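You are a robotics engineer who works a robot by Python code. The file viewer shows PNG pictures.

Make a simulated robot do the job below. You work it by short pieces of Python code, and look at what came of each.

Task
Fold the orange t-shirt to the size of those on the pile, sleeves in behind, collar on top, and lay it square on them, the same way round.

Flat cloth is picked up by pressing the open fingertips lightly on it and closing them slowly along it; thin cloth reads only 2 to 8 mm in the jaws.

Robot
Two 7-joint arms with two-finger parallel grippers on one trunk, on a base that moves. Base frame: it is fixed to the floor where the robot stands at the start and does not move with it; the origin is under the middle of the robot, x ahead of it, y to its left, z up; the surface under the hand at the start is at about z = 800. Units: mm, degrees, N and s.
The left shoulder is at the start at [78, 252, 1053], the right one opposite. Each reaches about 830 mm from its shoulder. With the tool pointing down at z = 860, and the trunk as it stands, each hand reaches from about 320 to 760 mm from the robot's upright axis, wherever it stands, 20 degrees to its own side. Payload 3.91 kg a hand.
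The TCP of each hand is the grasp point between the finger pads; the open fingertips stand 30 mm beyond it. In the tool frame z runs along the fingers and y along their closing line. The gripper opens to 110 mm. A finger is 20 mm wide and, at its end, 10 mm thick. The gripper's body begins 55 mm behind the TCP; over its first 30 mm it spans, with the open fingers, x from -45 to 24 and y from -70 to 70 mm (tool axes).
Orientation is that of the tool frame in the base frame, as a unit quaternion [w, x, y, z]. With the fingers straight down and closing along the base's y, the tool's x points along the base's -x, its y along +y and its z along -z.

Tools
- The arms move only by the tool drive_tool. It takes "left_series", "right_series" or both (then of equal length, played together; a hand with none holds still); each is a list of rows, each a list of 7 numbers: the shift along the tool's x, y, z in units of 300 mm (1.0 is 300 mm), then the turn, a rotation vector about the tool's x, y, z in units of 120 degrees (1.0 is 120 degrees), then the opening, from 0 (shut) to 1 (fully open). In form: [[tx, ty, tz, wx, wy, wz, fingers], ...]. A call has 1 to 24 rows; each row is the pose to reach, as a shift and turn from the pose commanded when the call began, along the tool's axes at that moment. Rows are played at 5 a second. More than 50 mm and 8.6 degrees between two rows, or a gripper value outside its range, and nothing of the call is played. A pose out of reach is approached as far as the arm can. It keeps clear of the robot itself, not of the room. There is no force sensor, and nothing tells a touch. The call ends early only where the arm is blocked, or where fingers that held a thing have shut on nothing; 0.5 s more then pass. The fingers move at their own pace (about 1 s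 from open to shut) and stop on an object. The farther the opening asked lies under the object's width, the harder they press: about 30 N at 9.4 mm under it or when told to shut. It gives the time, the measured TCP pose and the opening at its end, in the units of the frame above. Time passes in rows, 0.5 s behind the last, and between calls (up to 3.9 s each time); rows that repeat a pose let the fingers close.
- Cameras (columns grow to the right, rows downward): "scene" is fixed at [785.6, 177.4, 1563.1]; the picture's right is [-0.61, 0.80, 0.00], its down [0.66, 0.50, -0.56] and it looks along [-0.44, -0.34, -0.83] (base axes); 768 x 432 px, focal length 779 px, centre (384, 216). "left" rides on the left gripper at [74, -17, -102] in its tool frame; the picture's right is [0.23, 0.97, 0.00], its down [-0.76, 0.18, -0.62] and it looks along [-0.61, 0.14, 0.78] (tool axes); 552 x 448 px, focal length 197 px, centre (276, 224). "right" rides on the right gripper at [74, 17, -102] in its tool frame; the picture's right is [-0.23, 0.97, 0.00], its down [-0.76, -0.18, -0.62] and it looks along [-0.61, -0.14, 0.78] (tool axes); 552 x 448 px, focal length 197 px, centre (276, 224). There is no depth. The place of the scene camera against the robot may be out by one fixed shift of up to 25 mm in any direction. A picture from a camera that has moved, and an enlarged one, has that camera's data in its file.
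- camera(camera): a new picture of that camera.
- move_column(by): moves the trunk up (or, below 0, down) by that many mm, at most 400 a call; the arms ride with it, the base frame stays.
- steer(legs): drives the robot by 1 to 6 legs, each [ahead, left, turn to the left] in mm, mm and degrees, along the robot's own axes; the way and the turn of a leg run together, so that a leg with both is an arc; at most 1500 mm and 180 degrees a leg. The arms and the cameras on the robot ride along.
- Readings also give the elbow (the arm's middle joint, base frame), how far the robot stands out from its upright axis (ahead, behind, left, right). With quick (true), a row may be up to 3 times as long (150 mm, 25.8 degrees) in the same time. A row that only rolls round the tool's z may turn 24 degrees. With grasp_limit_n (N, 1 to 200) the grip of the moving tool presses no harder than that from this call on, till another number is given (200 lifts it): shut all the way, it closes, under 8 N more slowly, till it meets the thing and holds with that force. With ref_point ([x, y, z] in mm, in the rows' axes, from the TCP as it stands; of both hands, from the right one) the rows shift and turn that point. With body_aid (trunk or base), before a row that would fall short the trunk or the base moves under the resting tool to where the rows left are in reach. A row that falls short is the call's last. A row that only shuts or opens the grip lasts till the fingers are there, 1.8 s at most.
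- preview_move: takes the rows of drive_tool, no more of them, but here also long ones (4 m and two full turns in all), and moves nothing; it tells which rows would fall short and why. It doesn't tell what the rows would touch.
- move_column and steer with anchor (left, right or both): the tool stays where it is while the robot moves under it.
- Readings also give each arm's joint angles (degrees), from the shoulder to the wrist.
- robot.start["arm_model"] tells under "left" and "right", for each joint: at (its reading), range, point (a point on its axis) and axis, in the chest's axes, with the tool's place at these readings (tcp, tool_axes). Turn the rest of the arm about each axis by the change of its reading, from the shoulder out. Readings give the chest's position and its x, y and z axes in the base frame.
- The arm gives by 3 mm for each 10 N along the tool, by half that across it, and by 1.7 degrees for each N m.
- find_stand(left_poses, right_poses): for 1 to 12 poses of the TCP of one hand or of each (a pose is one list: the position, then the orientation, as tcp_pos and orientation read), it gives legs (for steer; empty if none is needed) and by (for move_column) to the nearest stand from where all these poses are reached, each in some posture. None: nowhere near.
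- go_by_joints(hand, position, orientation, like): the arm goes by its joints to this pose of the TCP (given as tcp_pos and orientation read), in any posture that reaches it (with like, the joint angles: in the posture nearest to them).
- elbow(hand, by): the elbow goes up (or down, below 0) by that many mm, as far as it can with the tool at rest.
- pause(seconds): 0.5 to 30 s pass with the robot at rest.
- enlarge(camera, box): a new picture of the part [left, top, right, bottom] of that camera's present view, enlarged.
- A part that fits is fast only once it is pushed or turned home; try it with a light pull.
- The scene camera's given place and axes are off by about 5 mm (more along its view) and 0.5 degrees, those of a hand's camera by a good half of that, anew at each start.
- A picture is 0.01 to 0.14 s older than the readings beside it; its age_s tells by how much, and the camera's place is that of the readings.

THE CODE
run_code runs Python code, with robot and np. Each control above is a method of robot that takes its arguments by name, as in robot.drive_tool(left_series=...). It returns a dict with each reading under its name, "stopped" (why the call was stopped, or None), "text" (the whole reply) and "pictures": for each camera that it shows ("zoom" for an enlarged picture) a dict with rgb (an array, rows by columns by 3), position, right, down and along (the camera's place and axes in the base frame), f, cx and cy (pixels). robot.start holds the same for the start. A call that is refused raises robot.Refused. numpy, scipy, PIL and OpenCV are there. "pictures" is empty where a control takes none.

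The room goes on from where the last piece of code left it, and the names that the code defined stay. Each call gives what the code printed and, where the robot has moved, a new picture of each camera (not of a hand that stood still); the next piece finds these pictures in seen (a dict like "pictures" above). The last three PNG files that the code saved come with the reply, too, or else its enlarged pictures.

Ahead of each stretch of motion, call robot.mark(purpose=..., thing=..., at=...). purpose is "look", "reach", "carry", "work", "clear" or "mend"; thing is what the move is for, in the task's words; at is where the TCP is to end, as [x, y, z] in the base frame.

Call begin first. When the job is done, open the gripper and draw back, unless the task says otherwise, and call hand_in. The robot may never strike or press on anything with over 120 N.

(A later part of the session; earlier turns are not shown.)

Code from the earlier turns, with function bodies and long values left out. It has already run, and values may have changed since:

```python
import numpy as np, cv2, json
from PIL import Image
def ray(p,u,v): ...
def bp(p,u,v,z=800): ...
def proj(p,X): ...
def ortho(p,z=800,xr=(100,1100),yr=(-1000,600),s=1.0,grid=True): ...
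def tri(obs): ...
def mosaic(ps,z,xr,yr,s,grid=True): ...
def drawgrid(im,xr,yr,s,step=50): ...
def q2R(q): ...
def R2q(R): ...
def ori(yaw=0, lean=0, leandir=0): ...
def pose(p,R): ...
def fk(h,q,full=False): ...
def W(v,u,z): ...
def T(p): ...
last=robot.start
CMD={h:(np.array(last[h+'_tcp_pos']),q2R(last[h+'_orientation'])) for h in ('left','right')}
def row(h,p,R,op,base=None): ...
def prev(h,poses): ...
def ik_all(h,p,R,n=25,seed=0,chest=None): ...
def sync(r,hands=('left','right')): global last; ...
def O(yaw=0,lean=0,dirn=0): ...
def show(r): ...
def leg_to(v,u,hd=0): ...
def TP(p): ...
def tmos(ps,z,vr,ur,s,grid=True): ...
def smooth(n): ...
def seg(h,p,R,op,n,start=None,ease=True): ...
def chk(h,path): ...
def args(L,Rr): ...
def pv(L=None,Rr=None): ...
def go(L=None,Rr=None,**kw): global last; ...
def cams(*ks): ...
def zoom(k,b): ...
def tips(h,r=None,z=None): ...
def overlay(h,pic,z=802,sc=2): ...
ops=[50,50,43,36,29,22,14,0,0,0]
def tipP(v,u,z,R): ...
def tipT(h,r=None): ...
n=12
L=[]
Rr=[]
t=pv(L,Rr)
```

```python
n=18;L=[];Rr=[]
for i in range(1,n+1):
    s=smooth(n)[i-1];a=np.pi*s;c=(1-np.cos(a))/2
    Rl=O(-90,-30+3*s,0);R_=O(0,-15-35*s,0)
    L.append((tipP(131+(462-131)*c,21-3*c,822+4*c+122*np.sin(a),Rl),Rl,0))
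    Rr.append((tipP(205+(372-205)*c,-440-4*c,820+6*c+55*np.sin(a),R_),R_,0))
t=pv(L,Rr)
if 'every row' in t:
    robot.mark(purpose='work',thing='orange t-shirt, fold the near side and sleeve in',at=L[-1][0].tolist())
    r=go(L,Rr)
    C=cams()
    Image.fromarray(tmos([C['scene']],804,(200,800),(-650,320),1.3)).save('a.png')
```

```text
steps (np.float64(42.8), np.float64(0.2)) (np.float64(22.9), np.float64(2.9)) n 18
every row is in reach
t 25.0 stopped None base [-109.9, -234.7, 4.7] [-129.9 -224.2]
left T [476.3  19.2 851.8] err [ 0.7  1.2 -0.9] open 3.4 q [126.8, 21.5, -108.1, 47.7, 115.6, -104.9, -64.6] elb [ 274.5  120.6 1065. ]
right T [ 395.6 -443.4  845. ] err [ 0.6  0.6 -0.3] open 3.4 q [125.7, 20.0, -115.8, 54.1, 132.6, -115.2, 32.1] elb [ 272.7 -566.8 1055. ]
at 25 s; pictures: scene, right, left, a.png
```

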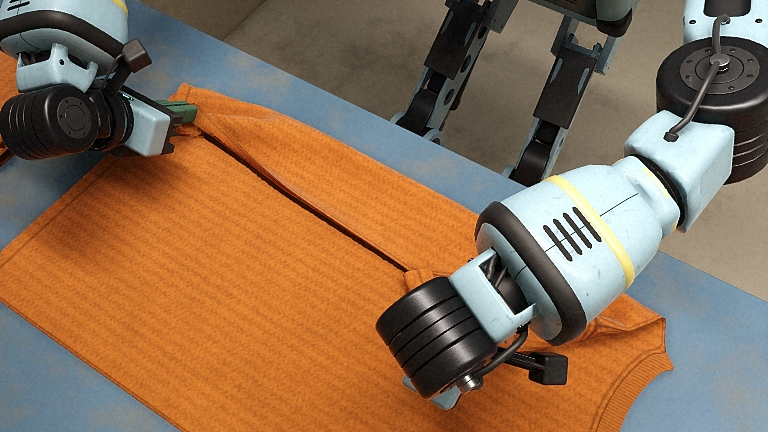

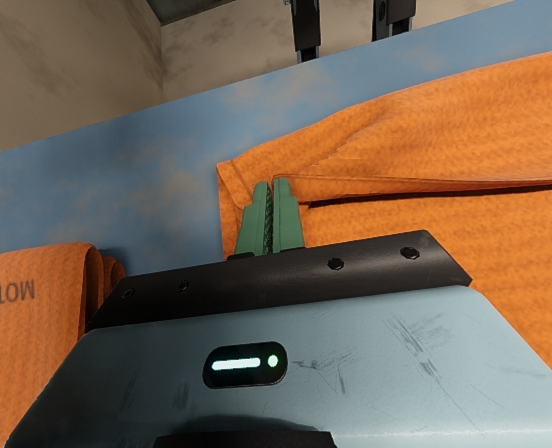

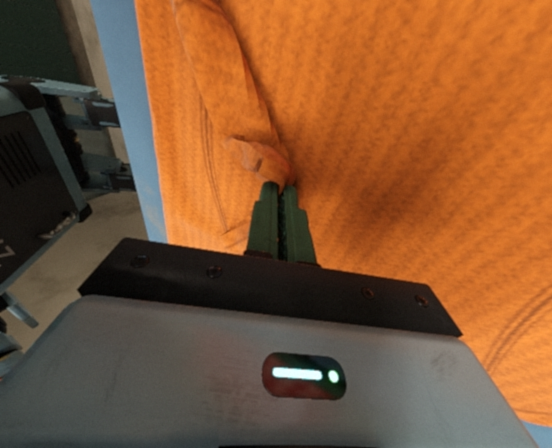

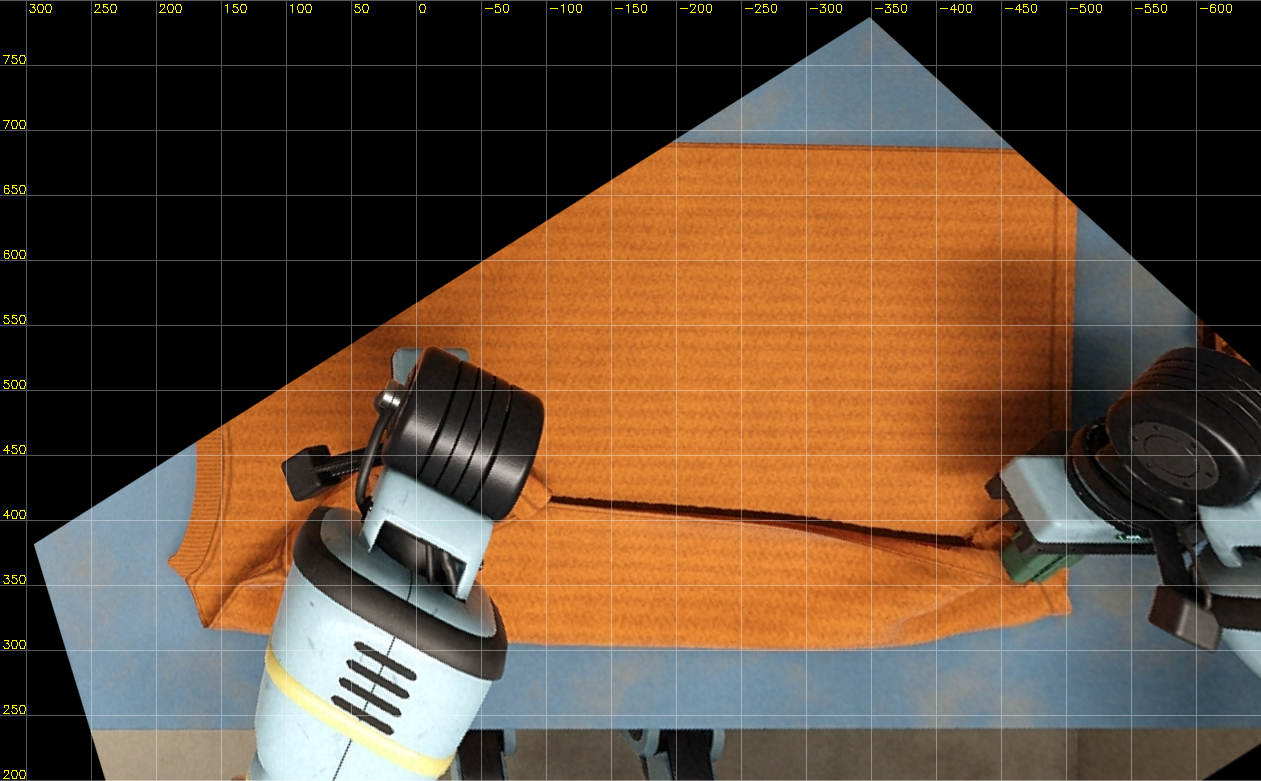

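```python
a=zoom('scene',[120,50,340,174]);b=zoom('right',[180,70,420,265]);c=zoom('left',[130,0,400,260])
Image.fromarray(a['rgb']).save('a.png');Image.fromarray(cv2.resize(b['rgb'],None,fx=1.6,fy=1.6)).save('b.png');Image.fromarray(cv2.resize(c['rgb'],None,fx=1.6,fy=1.6)).save('c.png')
```

```text
at 25 s; pictures: a.png, b.png, c.png
```

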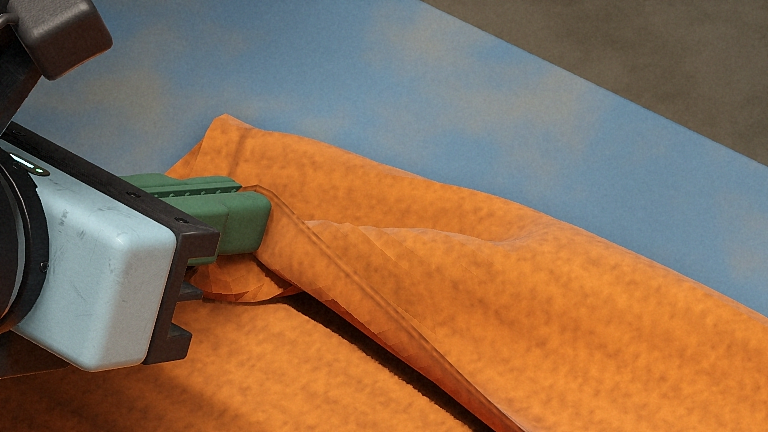

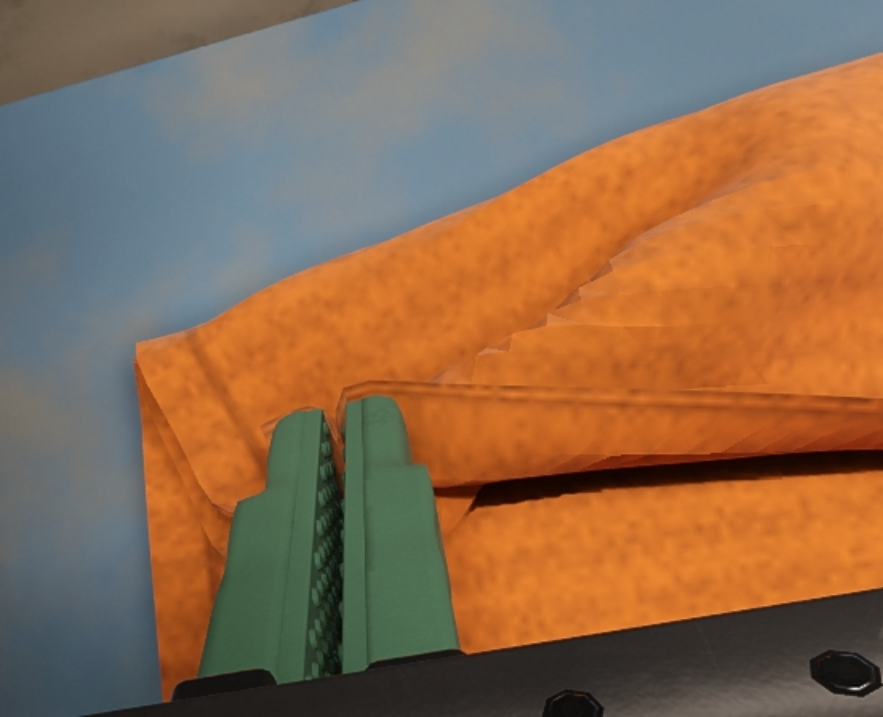

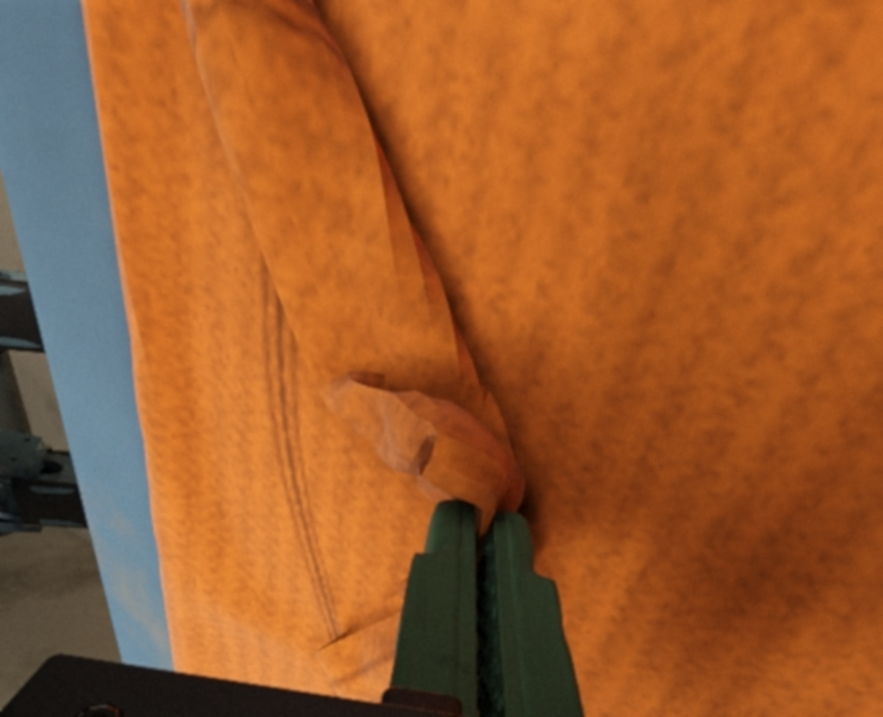

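```python
Rl=O(-90,-22,0);R_=O(0,-50,0)
L=seg('left',tipP(466,18,822,Rl),Rl,36,4,ease=False)
Rr=seg('right',tipP(372,-456,818,R_),R_,45,4,ease=False)
Rl2=O(-90,-8,0);R2=O(0,-42,0)
L+=seg('left',tipP(510,18,832,Rl2),Rl2,36,4,start=L[-1],ease=False)
Rr+=seg('right',tipP(412,-462,835,R2),R2,45,4,start=Rr[-1],ease=False)
L+=seg('left',W(555,15,930),O(-90),32,13,start=L[-1],ease=False)
Rr+=seg('right',W(450,-480,930),O(90),32,13,start=Rr[-1],ease=False)
t=pv(L,Rr)
if 'every row' in t and chk('right',Rr)[1]<8.6:
    robot.mark(purpose='clear',thing='orange t-shirt, near side',at=L[-1][0].tolist())
    r=go(L,Rr)
    C=cams()
    Image.fromarray(tmos([C['scene']],804,(200,800),(-650,320),1.3)).save('a.png')
```

```text
steps (np.float64(9.7), np.float64(3.5)) (np.float64(10.6), np.float64(7.5)) n 21
every row is in reach
t 29.9 stopped None base [-107.4, -237.0, 4.6] [-127.6 -226.7]
left T [555.2  15.5 929.4] err [ 0.2  0.5 -0.6] open 32.8 q [135.5, 22.6, -105.7, 50.4, 105.7, -89.2, -63.6] elb [ 267.   126.3 1115. ]
right T [ 450.  -479.3  930.6] err [0.  0.7 0.6] open 31.4 q [140.0, 40.7, -104.4, 87.5, 103.1, -87.8, -45.5] elb [ 211.2 -674.  1126. ]
at 30 s; pictures: scene, right, left, a.png
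```

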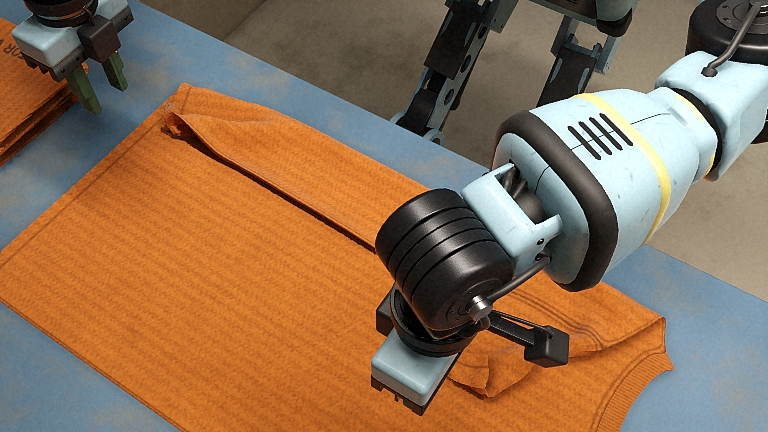

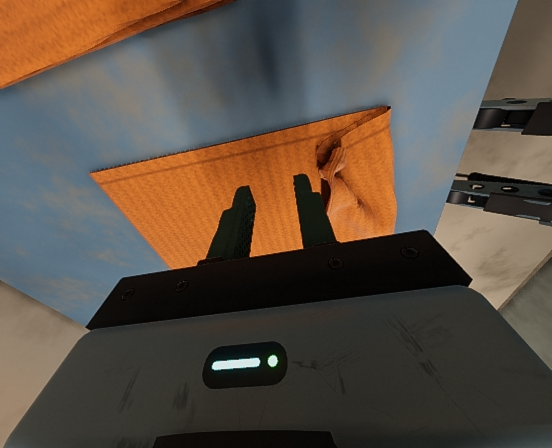

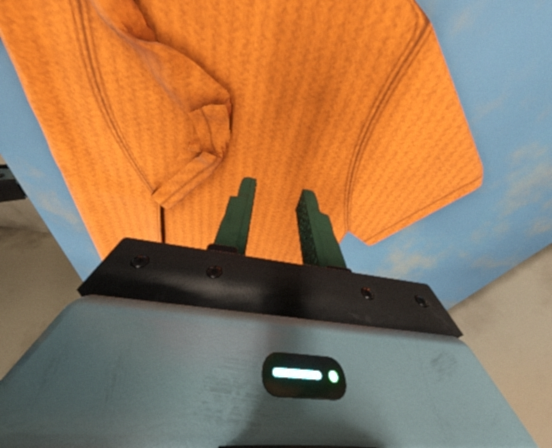

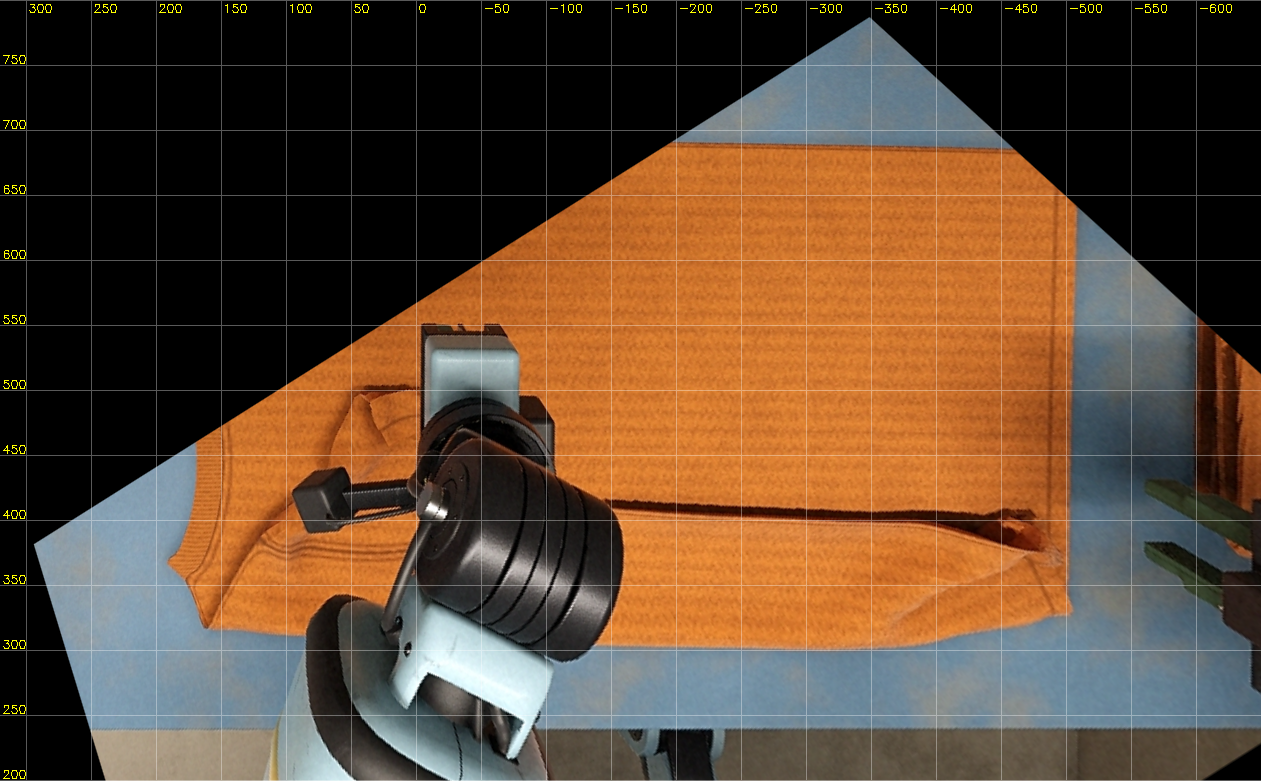

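```python
S3=dict(seen)
print('far hem corner',T(bp(S3['right'],90,173,802)),'near fold hem',T(bp(S3['right'],391,107,804)))
print('far sleeve tip',T(bp(S3['left'],484,186,800)),'cuff low',T(bp(S3['left'],370,246,800)),'shoulder',T(bp(S3['left'],431,22,800)),'armpit',T(bp(S3['left'],349,232,800)))
lg=leg_to(85,-228);print(lg)
robot.mark(purpose='reach',thing='orange t-shirt, far sleeve and hem corner',at=W(768,15,930).tolist())
r=robot.steer(legs=[lg]);sync(r);show(r)
S4=cams()
Image.fromarray(tmos([S4['left']],801,(250,950),(-350,320),1.5)).save('a.png')
Image.fromarray(tmos([S4['right']],802,(250,950),(-700,-100),1.5)).save('b.png')
```

```text
far hem corner [ 680.4 -504.7  802. ] near fold hem [ 327.1 -495.7  804. ]
far sleeve tip [831.3  32.5 800. ] cuff low [ 742.5 -101.   800. ] shoulder [657.1 147.  800. ] armpit [694.8 -80.7 800. ]
[212.65076447399025, -0.5200993636499696, 0.40000000000000036]
t 31.9 stopped None base [102.3, -218.9, 4.9] [  82.8 -227. ]
left T [764.3  19.2 929.3] err [0. 0. 0.] open 32.8 q [135.5, 22.6, -105.7, 50.3, 105.7, -89.3, -63.6] elb [ 474.9  127.  1115.1]
right T [ 663.1 -476.7  930. ] err [0. 0. 0.] open 31.4 q [139.9, 40.7, -104.4, 87.4, 103.0, -87.8, -45.4] elb [ 424.  -672.4 1126.2]
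at 32 s; pictures: scene, right, left, a.png, b.png
```

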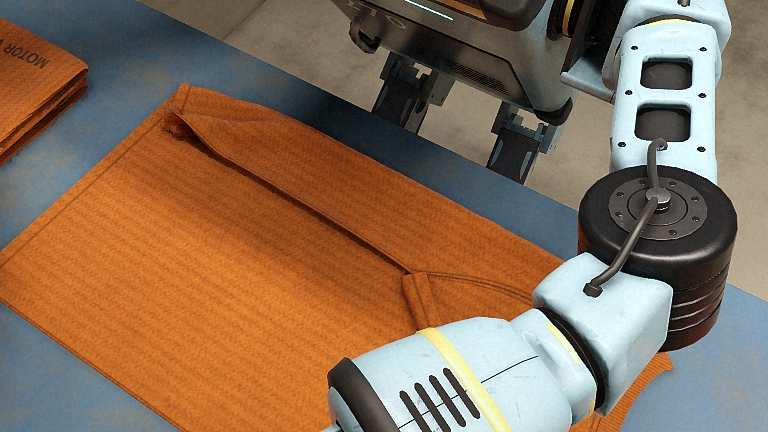

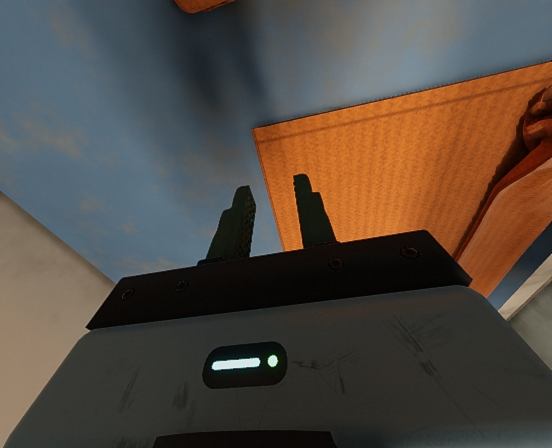

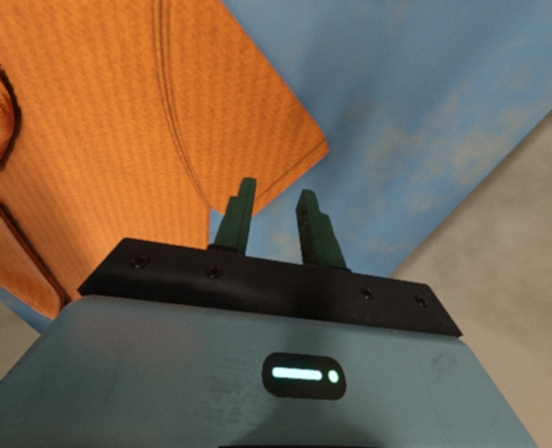

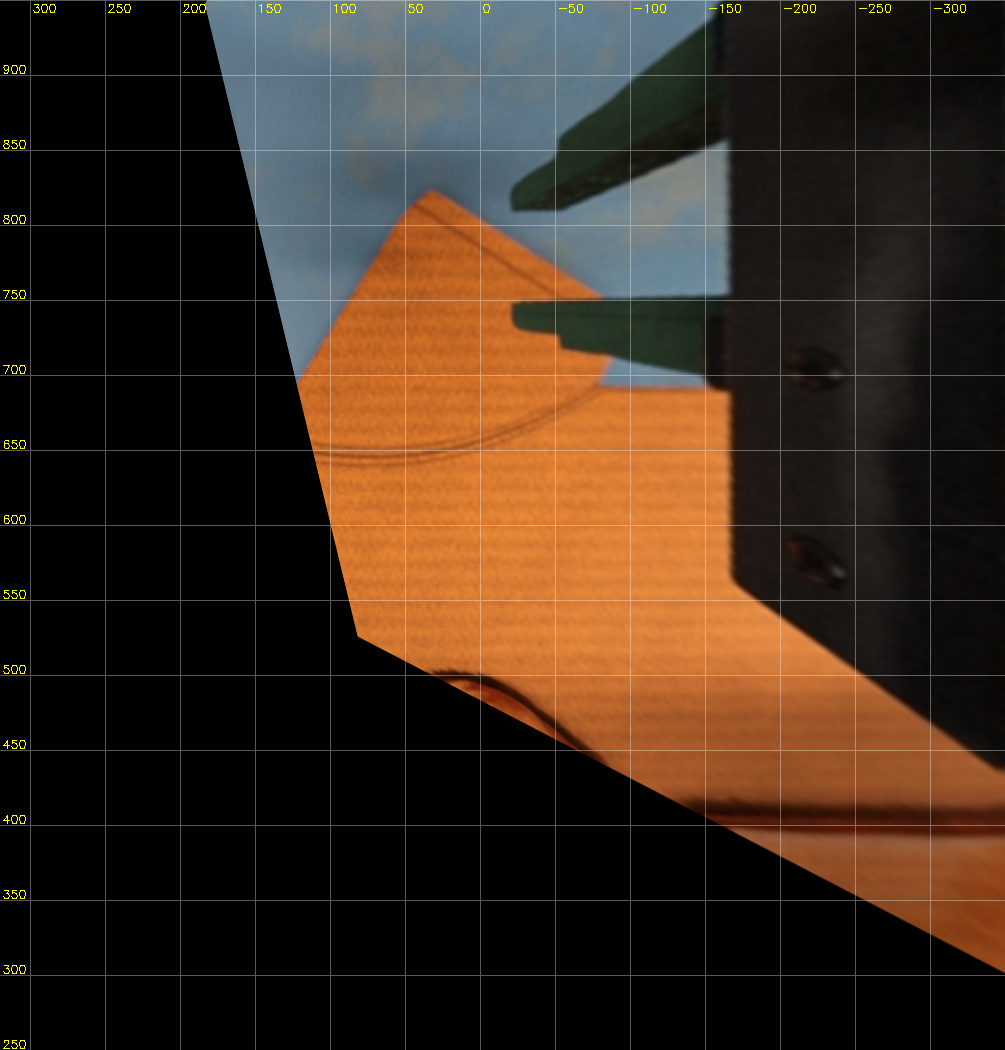

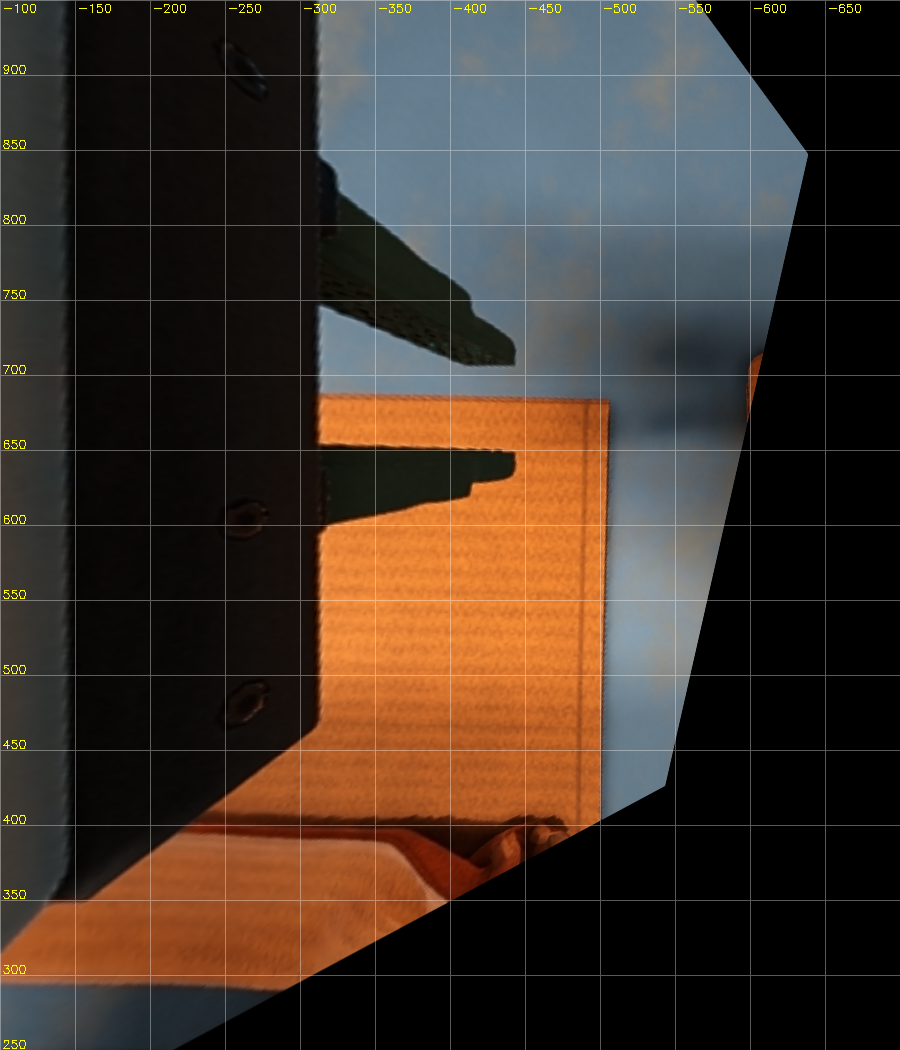

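```python
print(T(tri([(S3['left'],484,186),(S4['left'],329,150)])[0]),T(tri([(S3['right'],90,173),(S4['right'],252,128)])[0]))
L=seg('left',W(786,28,852),O(-90),32,7);Rr=seg('right',W(658,-490,850),O(90),32,7)
t=pv(L,Rr)
if 'every row' in t:
    robot.mark(purpose='reach',thing='orange t-shirt, far sleeve and hem corner',at=W(786,28,830).tolist())
    r=go(L,Rr)
    ZL=zoom('left',[180,80,380,242]);ZR=zoom('right',[170,80,370,242])
    Image.fromarray(overlay('left',ZL)).save('a.png');Image.fromarray(overlay('right',ZR)).save('b.png')
```

```text
[821.7  34.9 807.4] [ 682.8 -504.9  799.6]
steps (np.float64(17.2), np.float64(0.1)) (np.float64(17.3), np.float64(0.1)) n 7
every row is in reach
t 34.3 stopped None base [102.7, -218.9, 4.9] [  83.2 -227. ]
left T [786.5  28.9 852.5] err [0.5 0.9 0.5] open 32.8 q [126.6, 18.3, -104.8, 38.9, 102.8, -84.3, -70.7] elb [ 487.5  102.9 1066.1]
right T [ 658.4 -490.   850.7] err [ 0.4 -0.   0.7] open 31.4 q [133.4, 42.9, -107.8, 89.9, 97.9, -79.7, -45.2] elb [ 423.9 -683.6 1092.1]
at 34 s; pictures: scene, right, left, a.png, b.png
```

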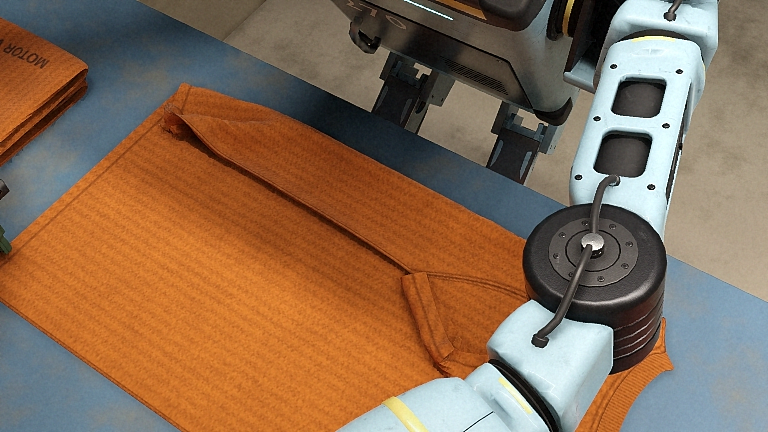

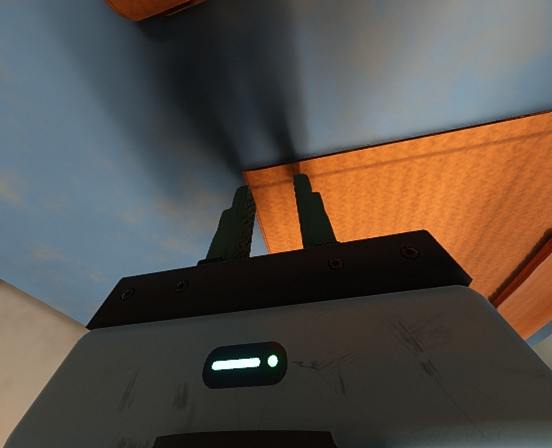

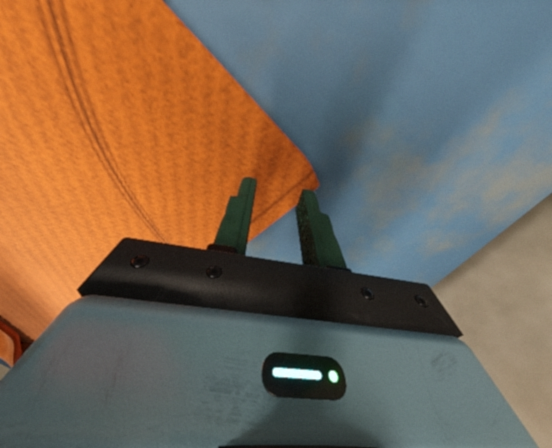

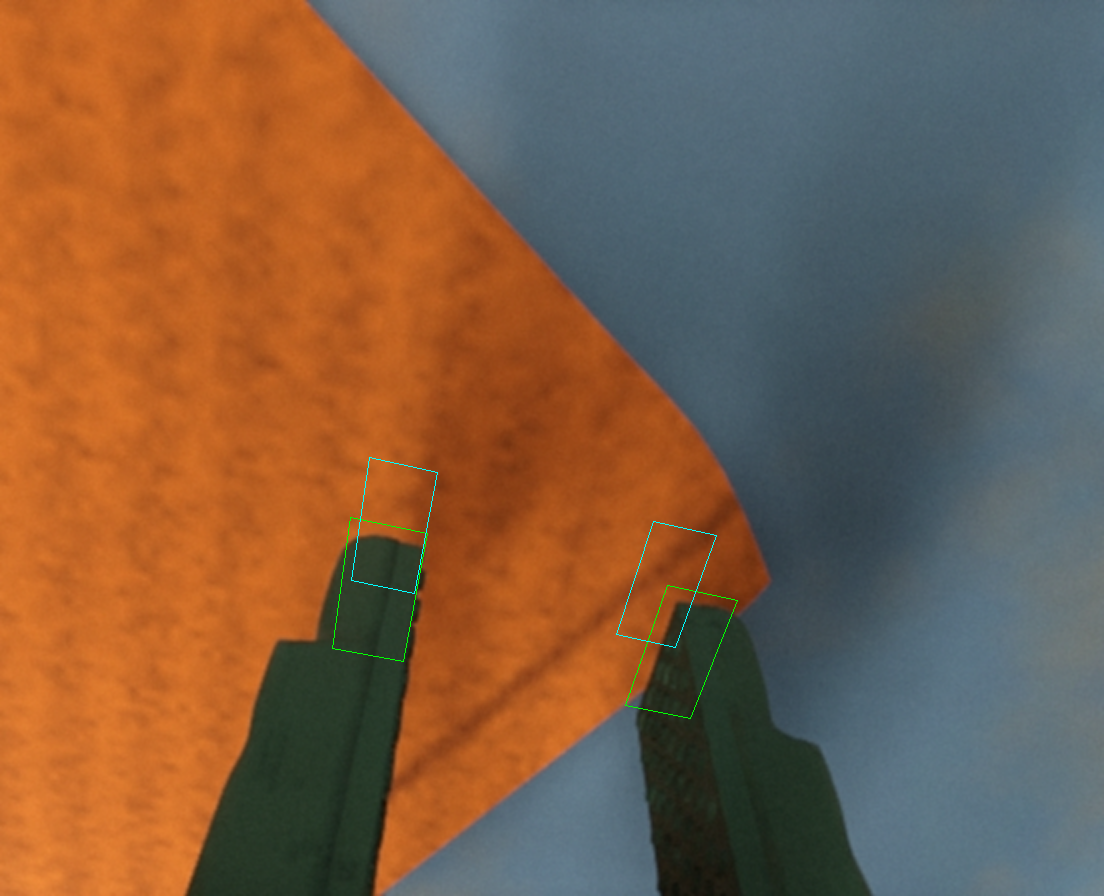

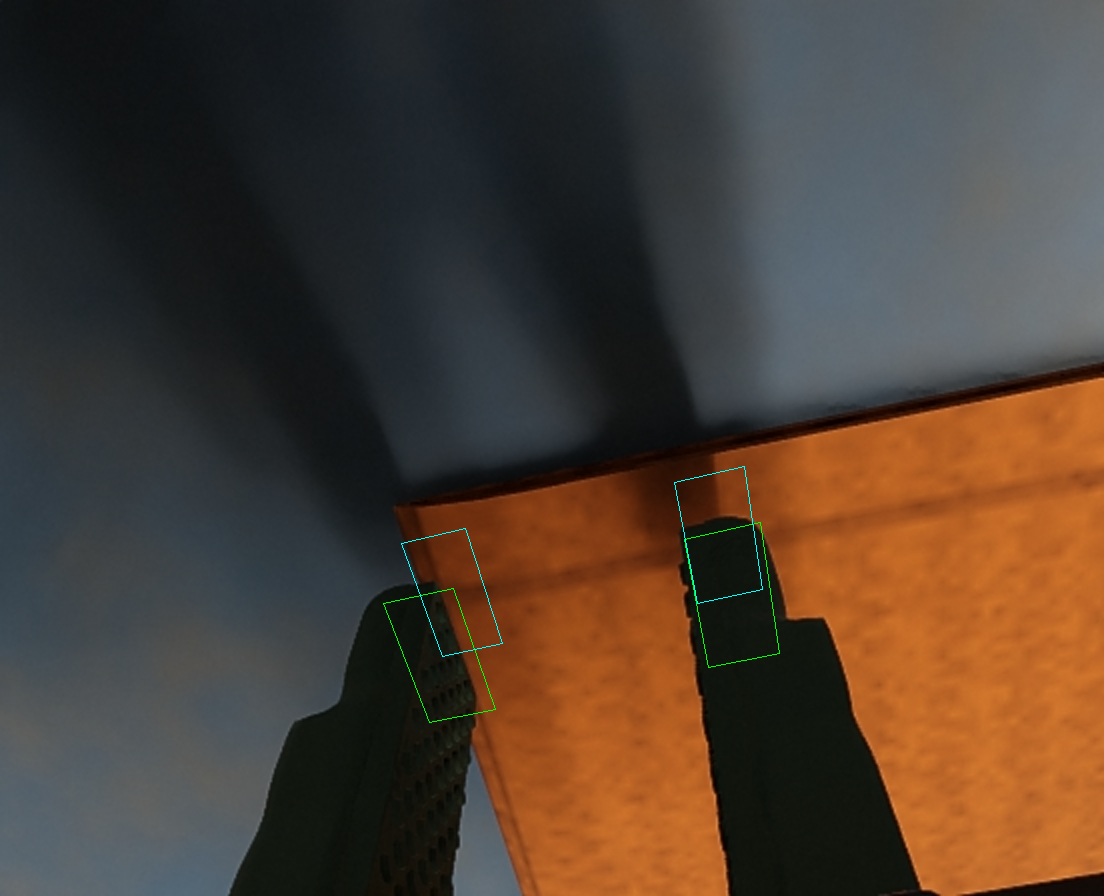

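```python
def press(tl,tr,n=4,want=2.6):
    # tl,tr: (v,u,z,R,op); returns commanded z that gives a light press
    L=seg('left',W(*tl[:3]),tl[3],tl[4],n);Rr=seg('right',W(*tr[:3]),tr[3],tr[4],n)
    r=go(L,Rr)
    return [(r[h+'_tcp_pos'][2],r[h+'_tcp_pos'][2]-CMD[h][0][2]) for h in ('left','right')]
print(T(tri([(ZL,385,290),(S4['left'],329,150)])[0]))
robot.mark(purpose='reach',thing='orange t-shirt, far sleeve and hem corner',at=W(785,31,830).tolist())
e=press((785,31,830,O(-90),32),(655,-490,828,O(90),32));print(e)
if min(e[0][1],e[1][1])>1.5:
    zl,zr=e[0][0]-2.6,e[1][0]-2.6
    ops=[26,20,14,0,0,0]
    robot.mark(purpose='work',thing='orange t-shirt, pinch far sleeve and hem corner',at=W(771,31,zl).tolist())
    L=[(W(785-(32-max(o,4))/2,31,zl),O(-90),o) for o in ops]
    Rr=[(W(655-(32-max(o,4))/2,-490,zr),O(90),o) for o in ops]
    r=go(L,Rr)
ZL2=zoom('left',[180,80,380,242]);ZR2=zoom('right',[170,80,370,242])
```

```text
[822.2  35.2 805.8]
t 35.4 stopped None base [102.7, -218.9, 4.9] [  83.2 -227. ]
left T [784.8  31.6 830.3] err [-0.2  0.6  0.3] open 32.8 q [124.4, 18.6, -104.5, 39.0, 101.8, -82.5, -70.8] elb [ 488.1  104.9 1054. ]
right T [ 655.3 -490.   831.7] err [0.3 0.  3.7] open 31.3 q [131.4, 43.2, -108.0, 90.5, 96.2, -77.9, -44.2] elb [ 424.1 -684.6 1083. ]
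[(830.3, np.float64(0.29999999999972715)), (831.7, np.float64(3.699999999999818))]
at 35 s; pictures: scene, right, left, 075_zoom.png, 076_zoom.png
```

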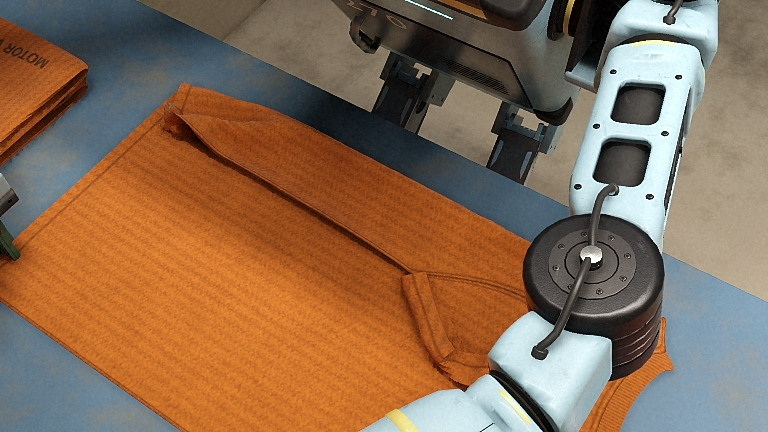

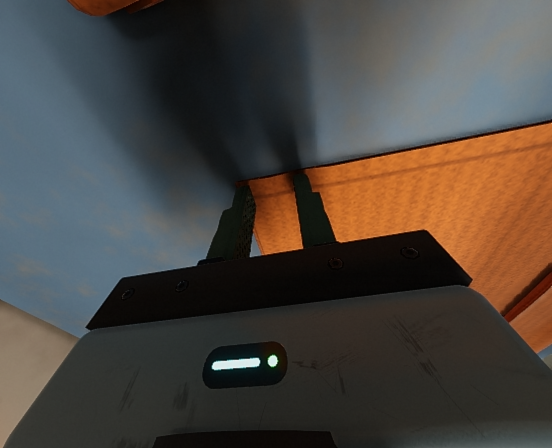

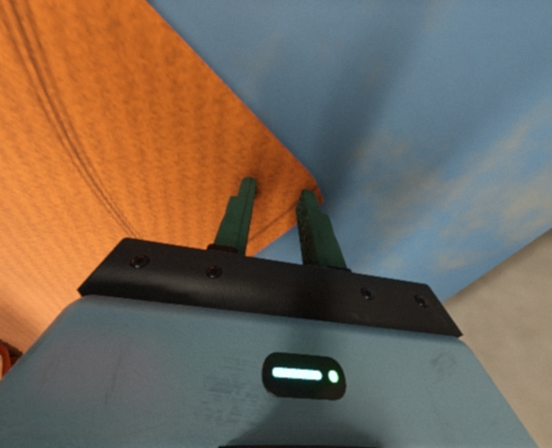

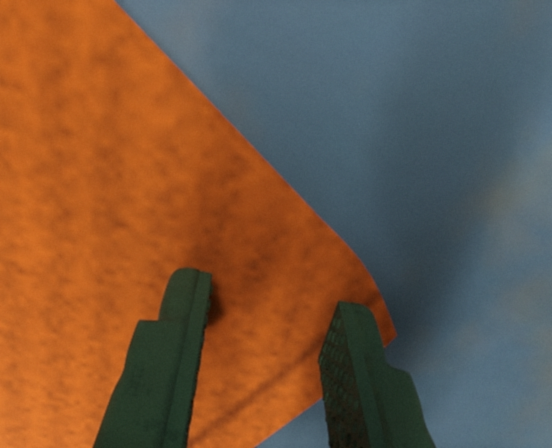

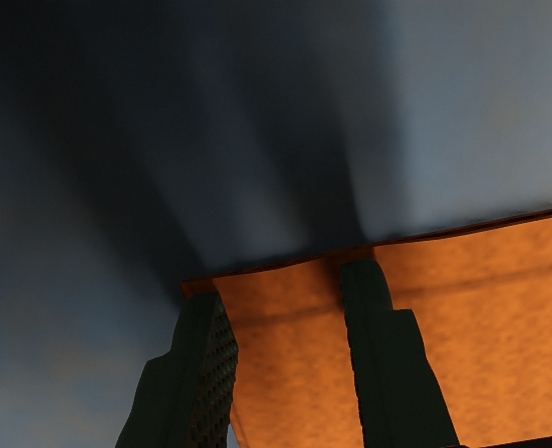

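```python
ops=[32,32,26,20,14,0,0,0]
robot.mark(purpose='work',thing='orange t-shirt, pinch far sleeve and hem corner',at=W(771,31,826.5).tolist())
L=[(W(785-(32-max(o,4))/2,31,826.5),O(-90),o) for o in ops]
Rr=[(W(655-(32-max(o,4))/2,-490,829),O(90),o) for o in ops]
r=go(L,Rr)
ZL2=zoom('left',[180,80,380,242]);ZR2=zoom('right',[170,80,370,242])
```

```text
t 37.1 stopped None base [102.7, -218.9, 4.9] [  83.2 -227. ]
left T [771.6  31.5 828.7] err [0.6 0.5 2.2] open 2.8 q [126.0, 22.8, -106.8, 48.2, 102.7, -80.1, -66.3] elb [ 481.1  128.6 1063. ]
right T [ 640.7 -490.   831.8] err [-0.3 -0.   2.8] open 5.8 q [131.7, 45.1, -108.1, 94.7, 95.1, -77.6, -41.9] elb [ 417.  -693.8 1084. ]
at 37 s; pictures: scene, right, left, 079_zoom.png, 080_zoom.png
```

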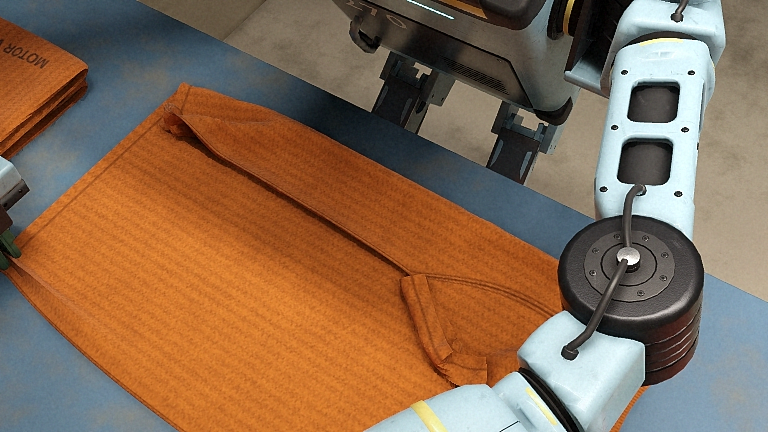

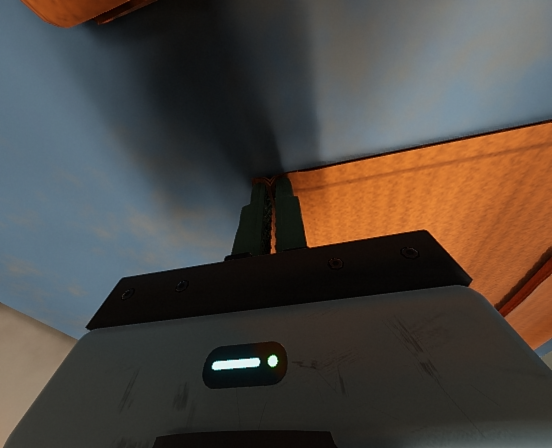

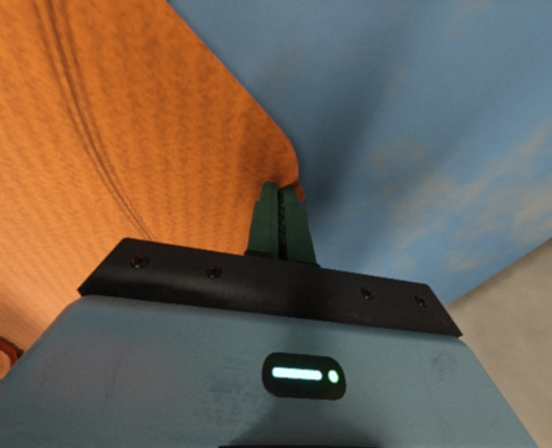

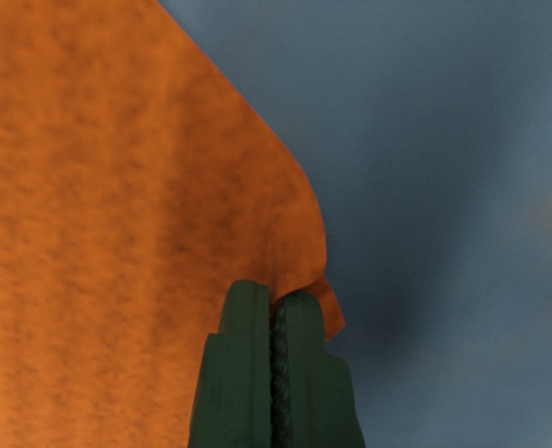

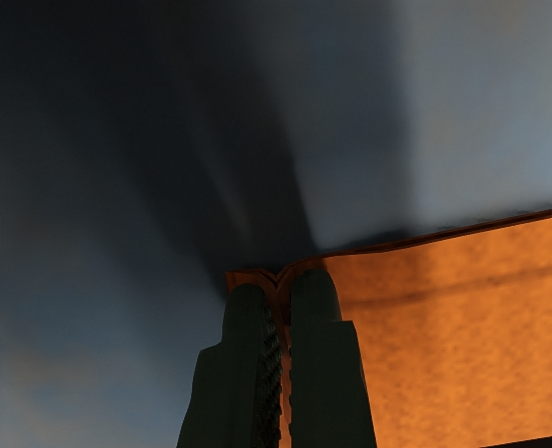

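```python
n=19;L=[];Rr=[]
for i in range(1,n+1):
    s=smooth(n)[i-1];a=np.pi*s;c=(1-np.cos(a))/2
    Rl=O(-90,-2*s,0);R_=O(90,30*s,0)
    L.append((tipP(771+(427-771)*c,31+9*c,798+28*c+125*np.sin(a),Rl),Rl,0))
    Rr.append((tipP(641+(536-641)*c,-490+1*c,801+20*c+38*np.sin(a),R_),R_,0))
t=pv(L,Rr)
if 'every row' in t:
    robot.mark(purpose='work',thing='orange t-shirt, fold the far side and sleeve in',at=L[-1][0].tolist())
    r=go(L,Rr)
    C=cams()
    Image.fromarray(tmos([C['scene']],805,(200,800),(-650,320),1.3)).save('a.png')
    Image.fromarray(tmos([C['left']],805,(200,800),(-650,320),1.3)).save('b.png')
```

```text
steps (np.float64(42.6), np.float64(0.2)) (np.float64(14.3), np.float64(2.4)) n 19
every row is in reach
t 41.2 stopped None base [102.7, -218.8, 4.9] [  83.2 -226.9]
left T [428.5  40.9 856.1] err [0.4 0.9 0.1] open 2.8 q [143.9, 66.8, -114.1, 140.8, 93.5, -81.1, -18.4] elb [ 313.1  320.9 1095. ]
right T [ 521.2 -489.   847.3] err [0.2 0.  0.3] open 5.8 q [135.1, 66.7, -112.5, 142.1, 53.7, -73.4, -7.8] elb [ 319.9 -772.8 1072. ]
at 42 s; pictures: scene, right, left, a.png, b.png
```

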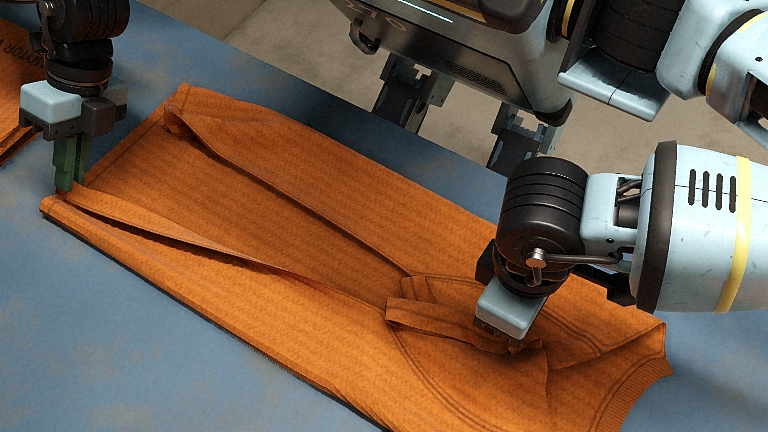

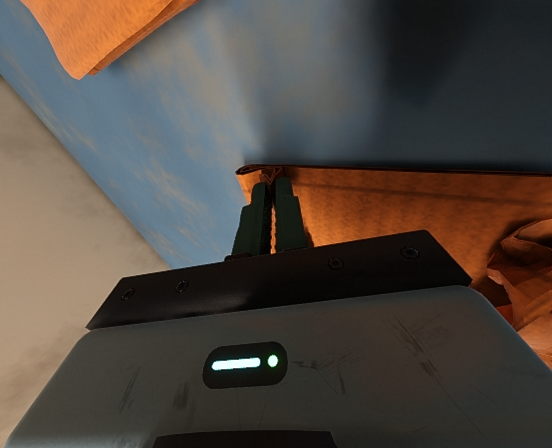

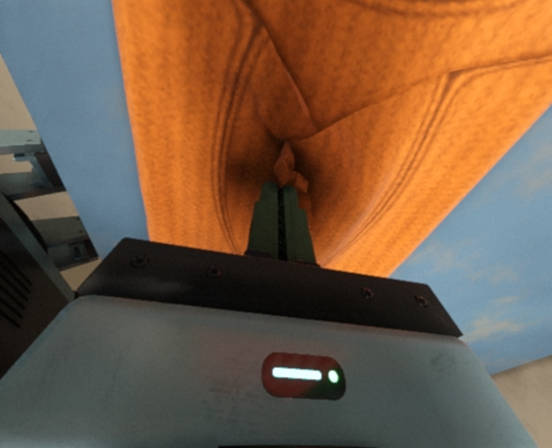

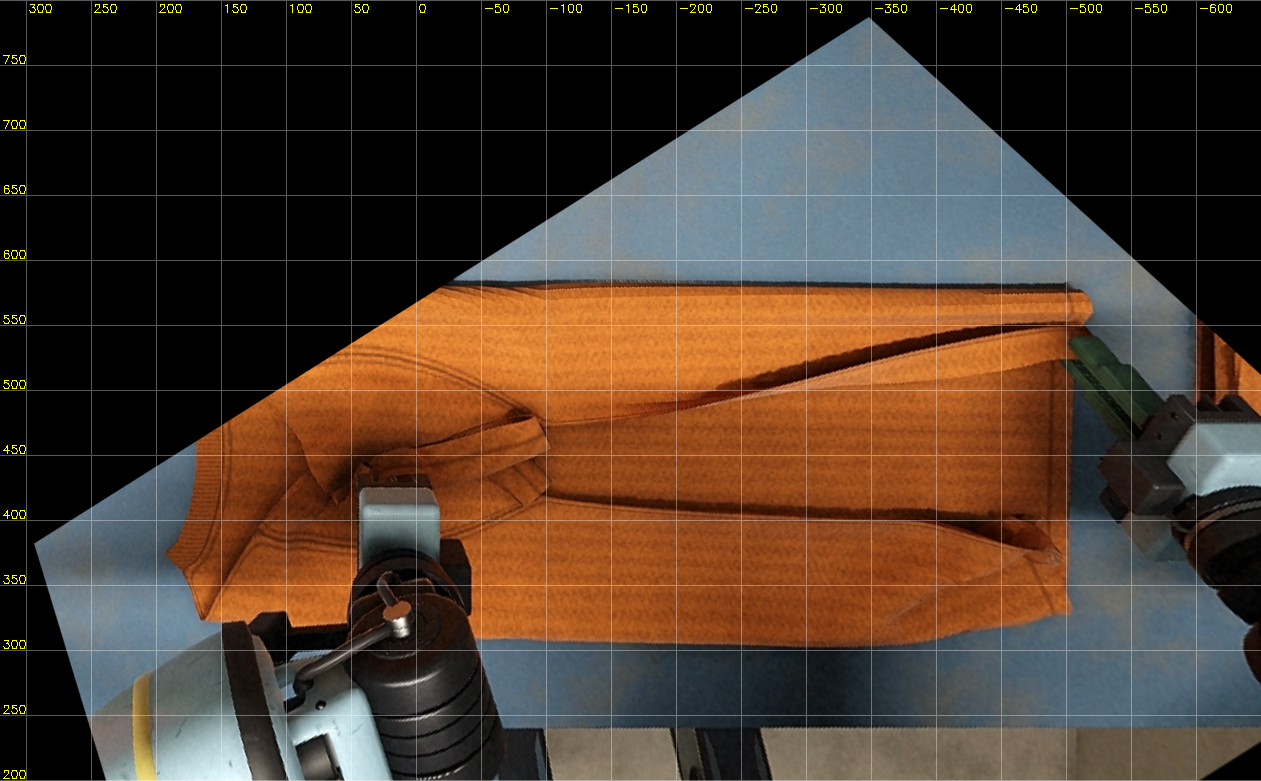

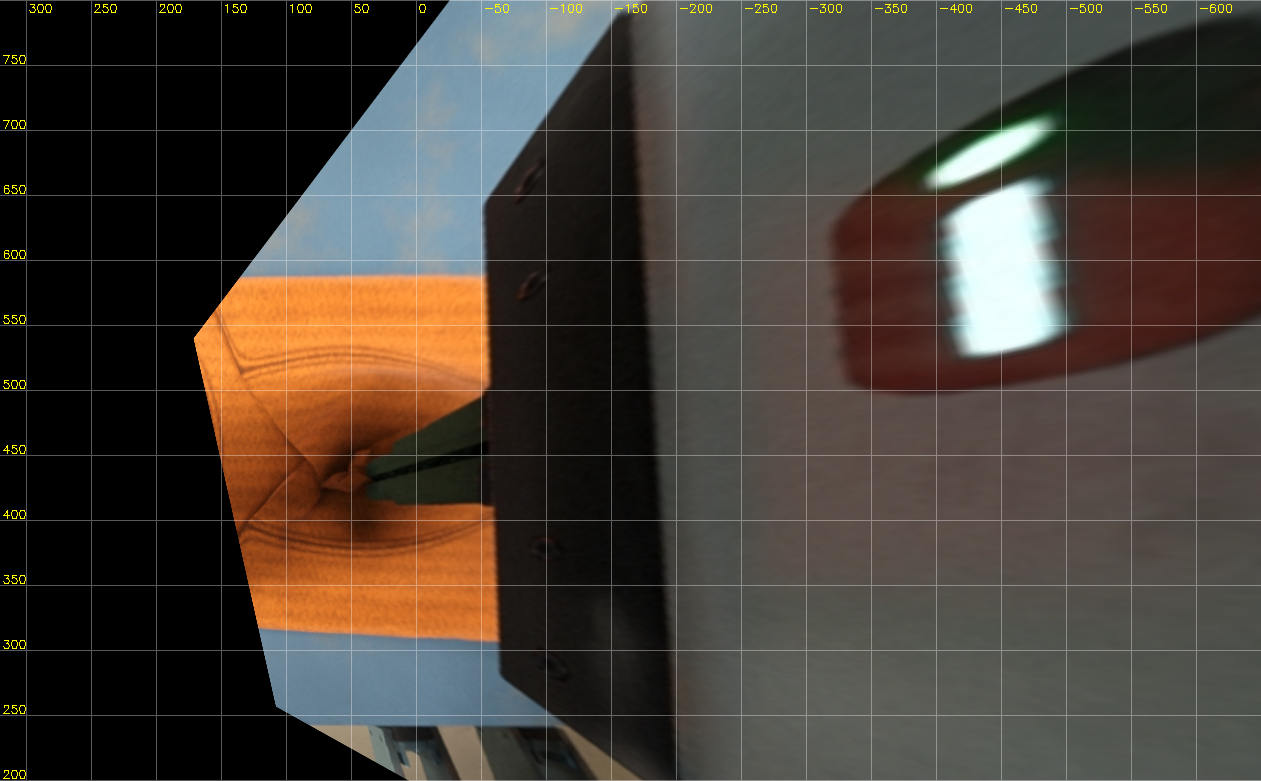

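```python
Rl=O(-90,-4,0);R_=O(90,26,0)
L=seg('left',tipP(423,40,822,Rl),Rl,26,3,ease=False)
Rr=seg('right',tipP(528,-489,818,R_),R_,22,3,ease=False)
Rl2=O(-90,-13,0);R2=O(90,10,0)
L+=seg('left',tipP(388,40,826,Rl2),Rl2,26,5,start=L[-1],ease=False)
Rr+=seg('right',tipP(470,-489,815,R2),R2,22,5,start=Rr[-1],ease=False)
L+=seg('left',W(410,30,890),O(-100,-6,0),32,3,start=L[-1],ease=False)
Rr+=seg('right',W(455,-480,885),O(78,4,0),32,3,start=Rr[-1],ease=False)
L+=seg('left',W(600,-150,950),O(-180),32,12,start=L[-1],ease=False)
Rr+=seg('right',W(465,-330,940),O(0),32,12,start=Rr[-1],ease=False)
t=pv(L,Rr)
```

```text
steps (np.float64(22.4), np.float64(6.7)) (np.float64(14.2), np.float64(6.5)) n 23
every row is in reach
at 42 s; pictures: scene
```

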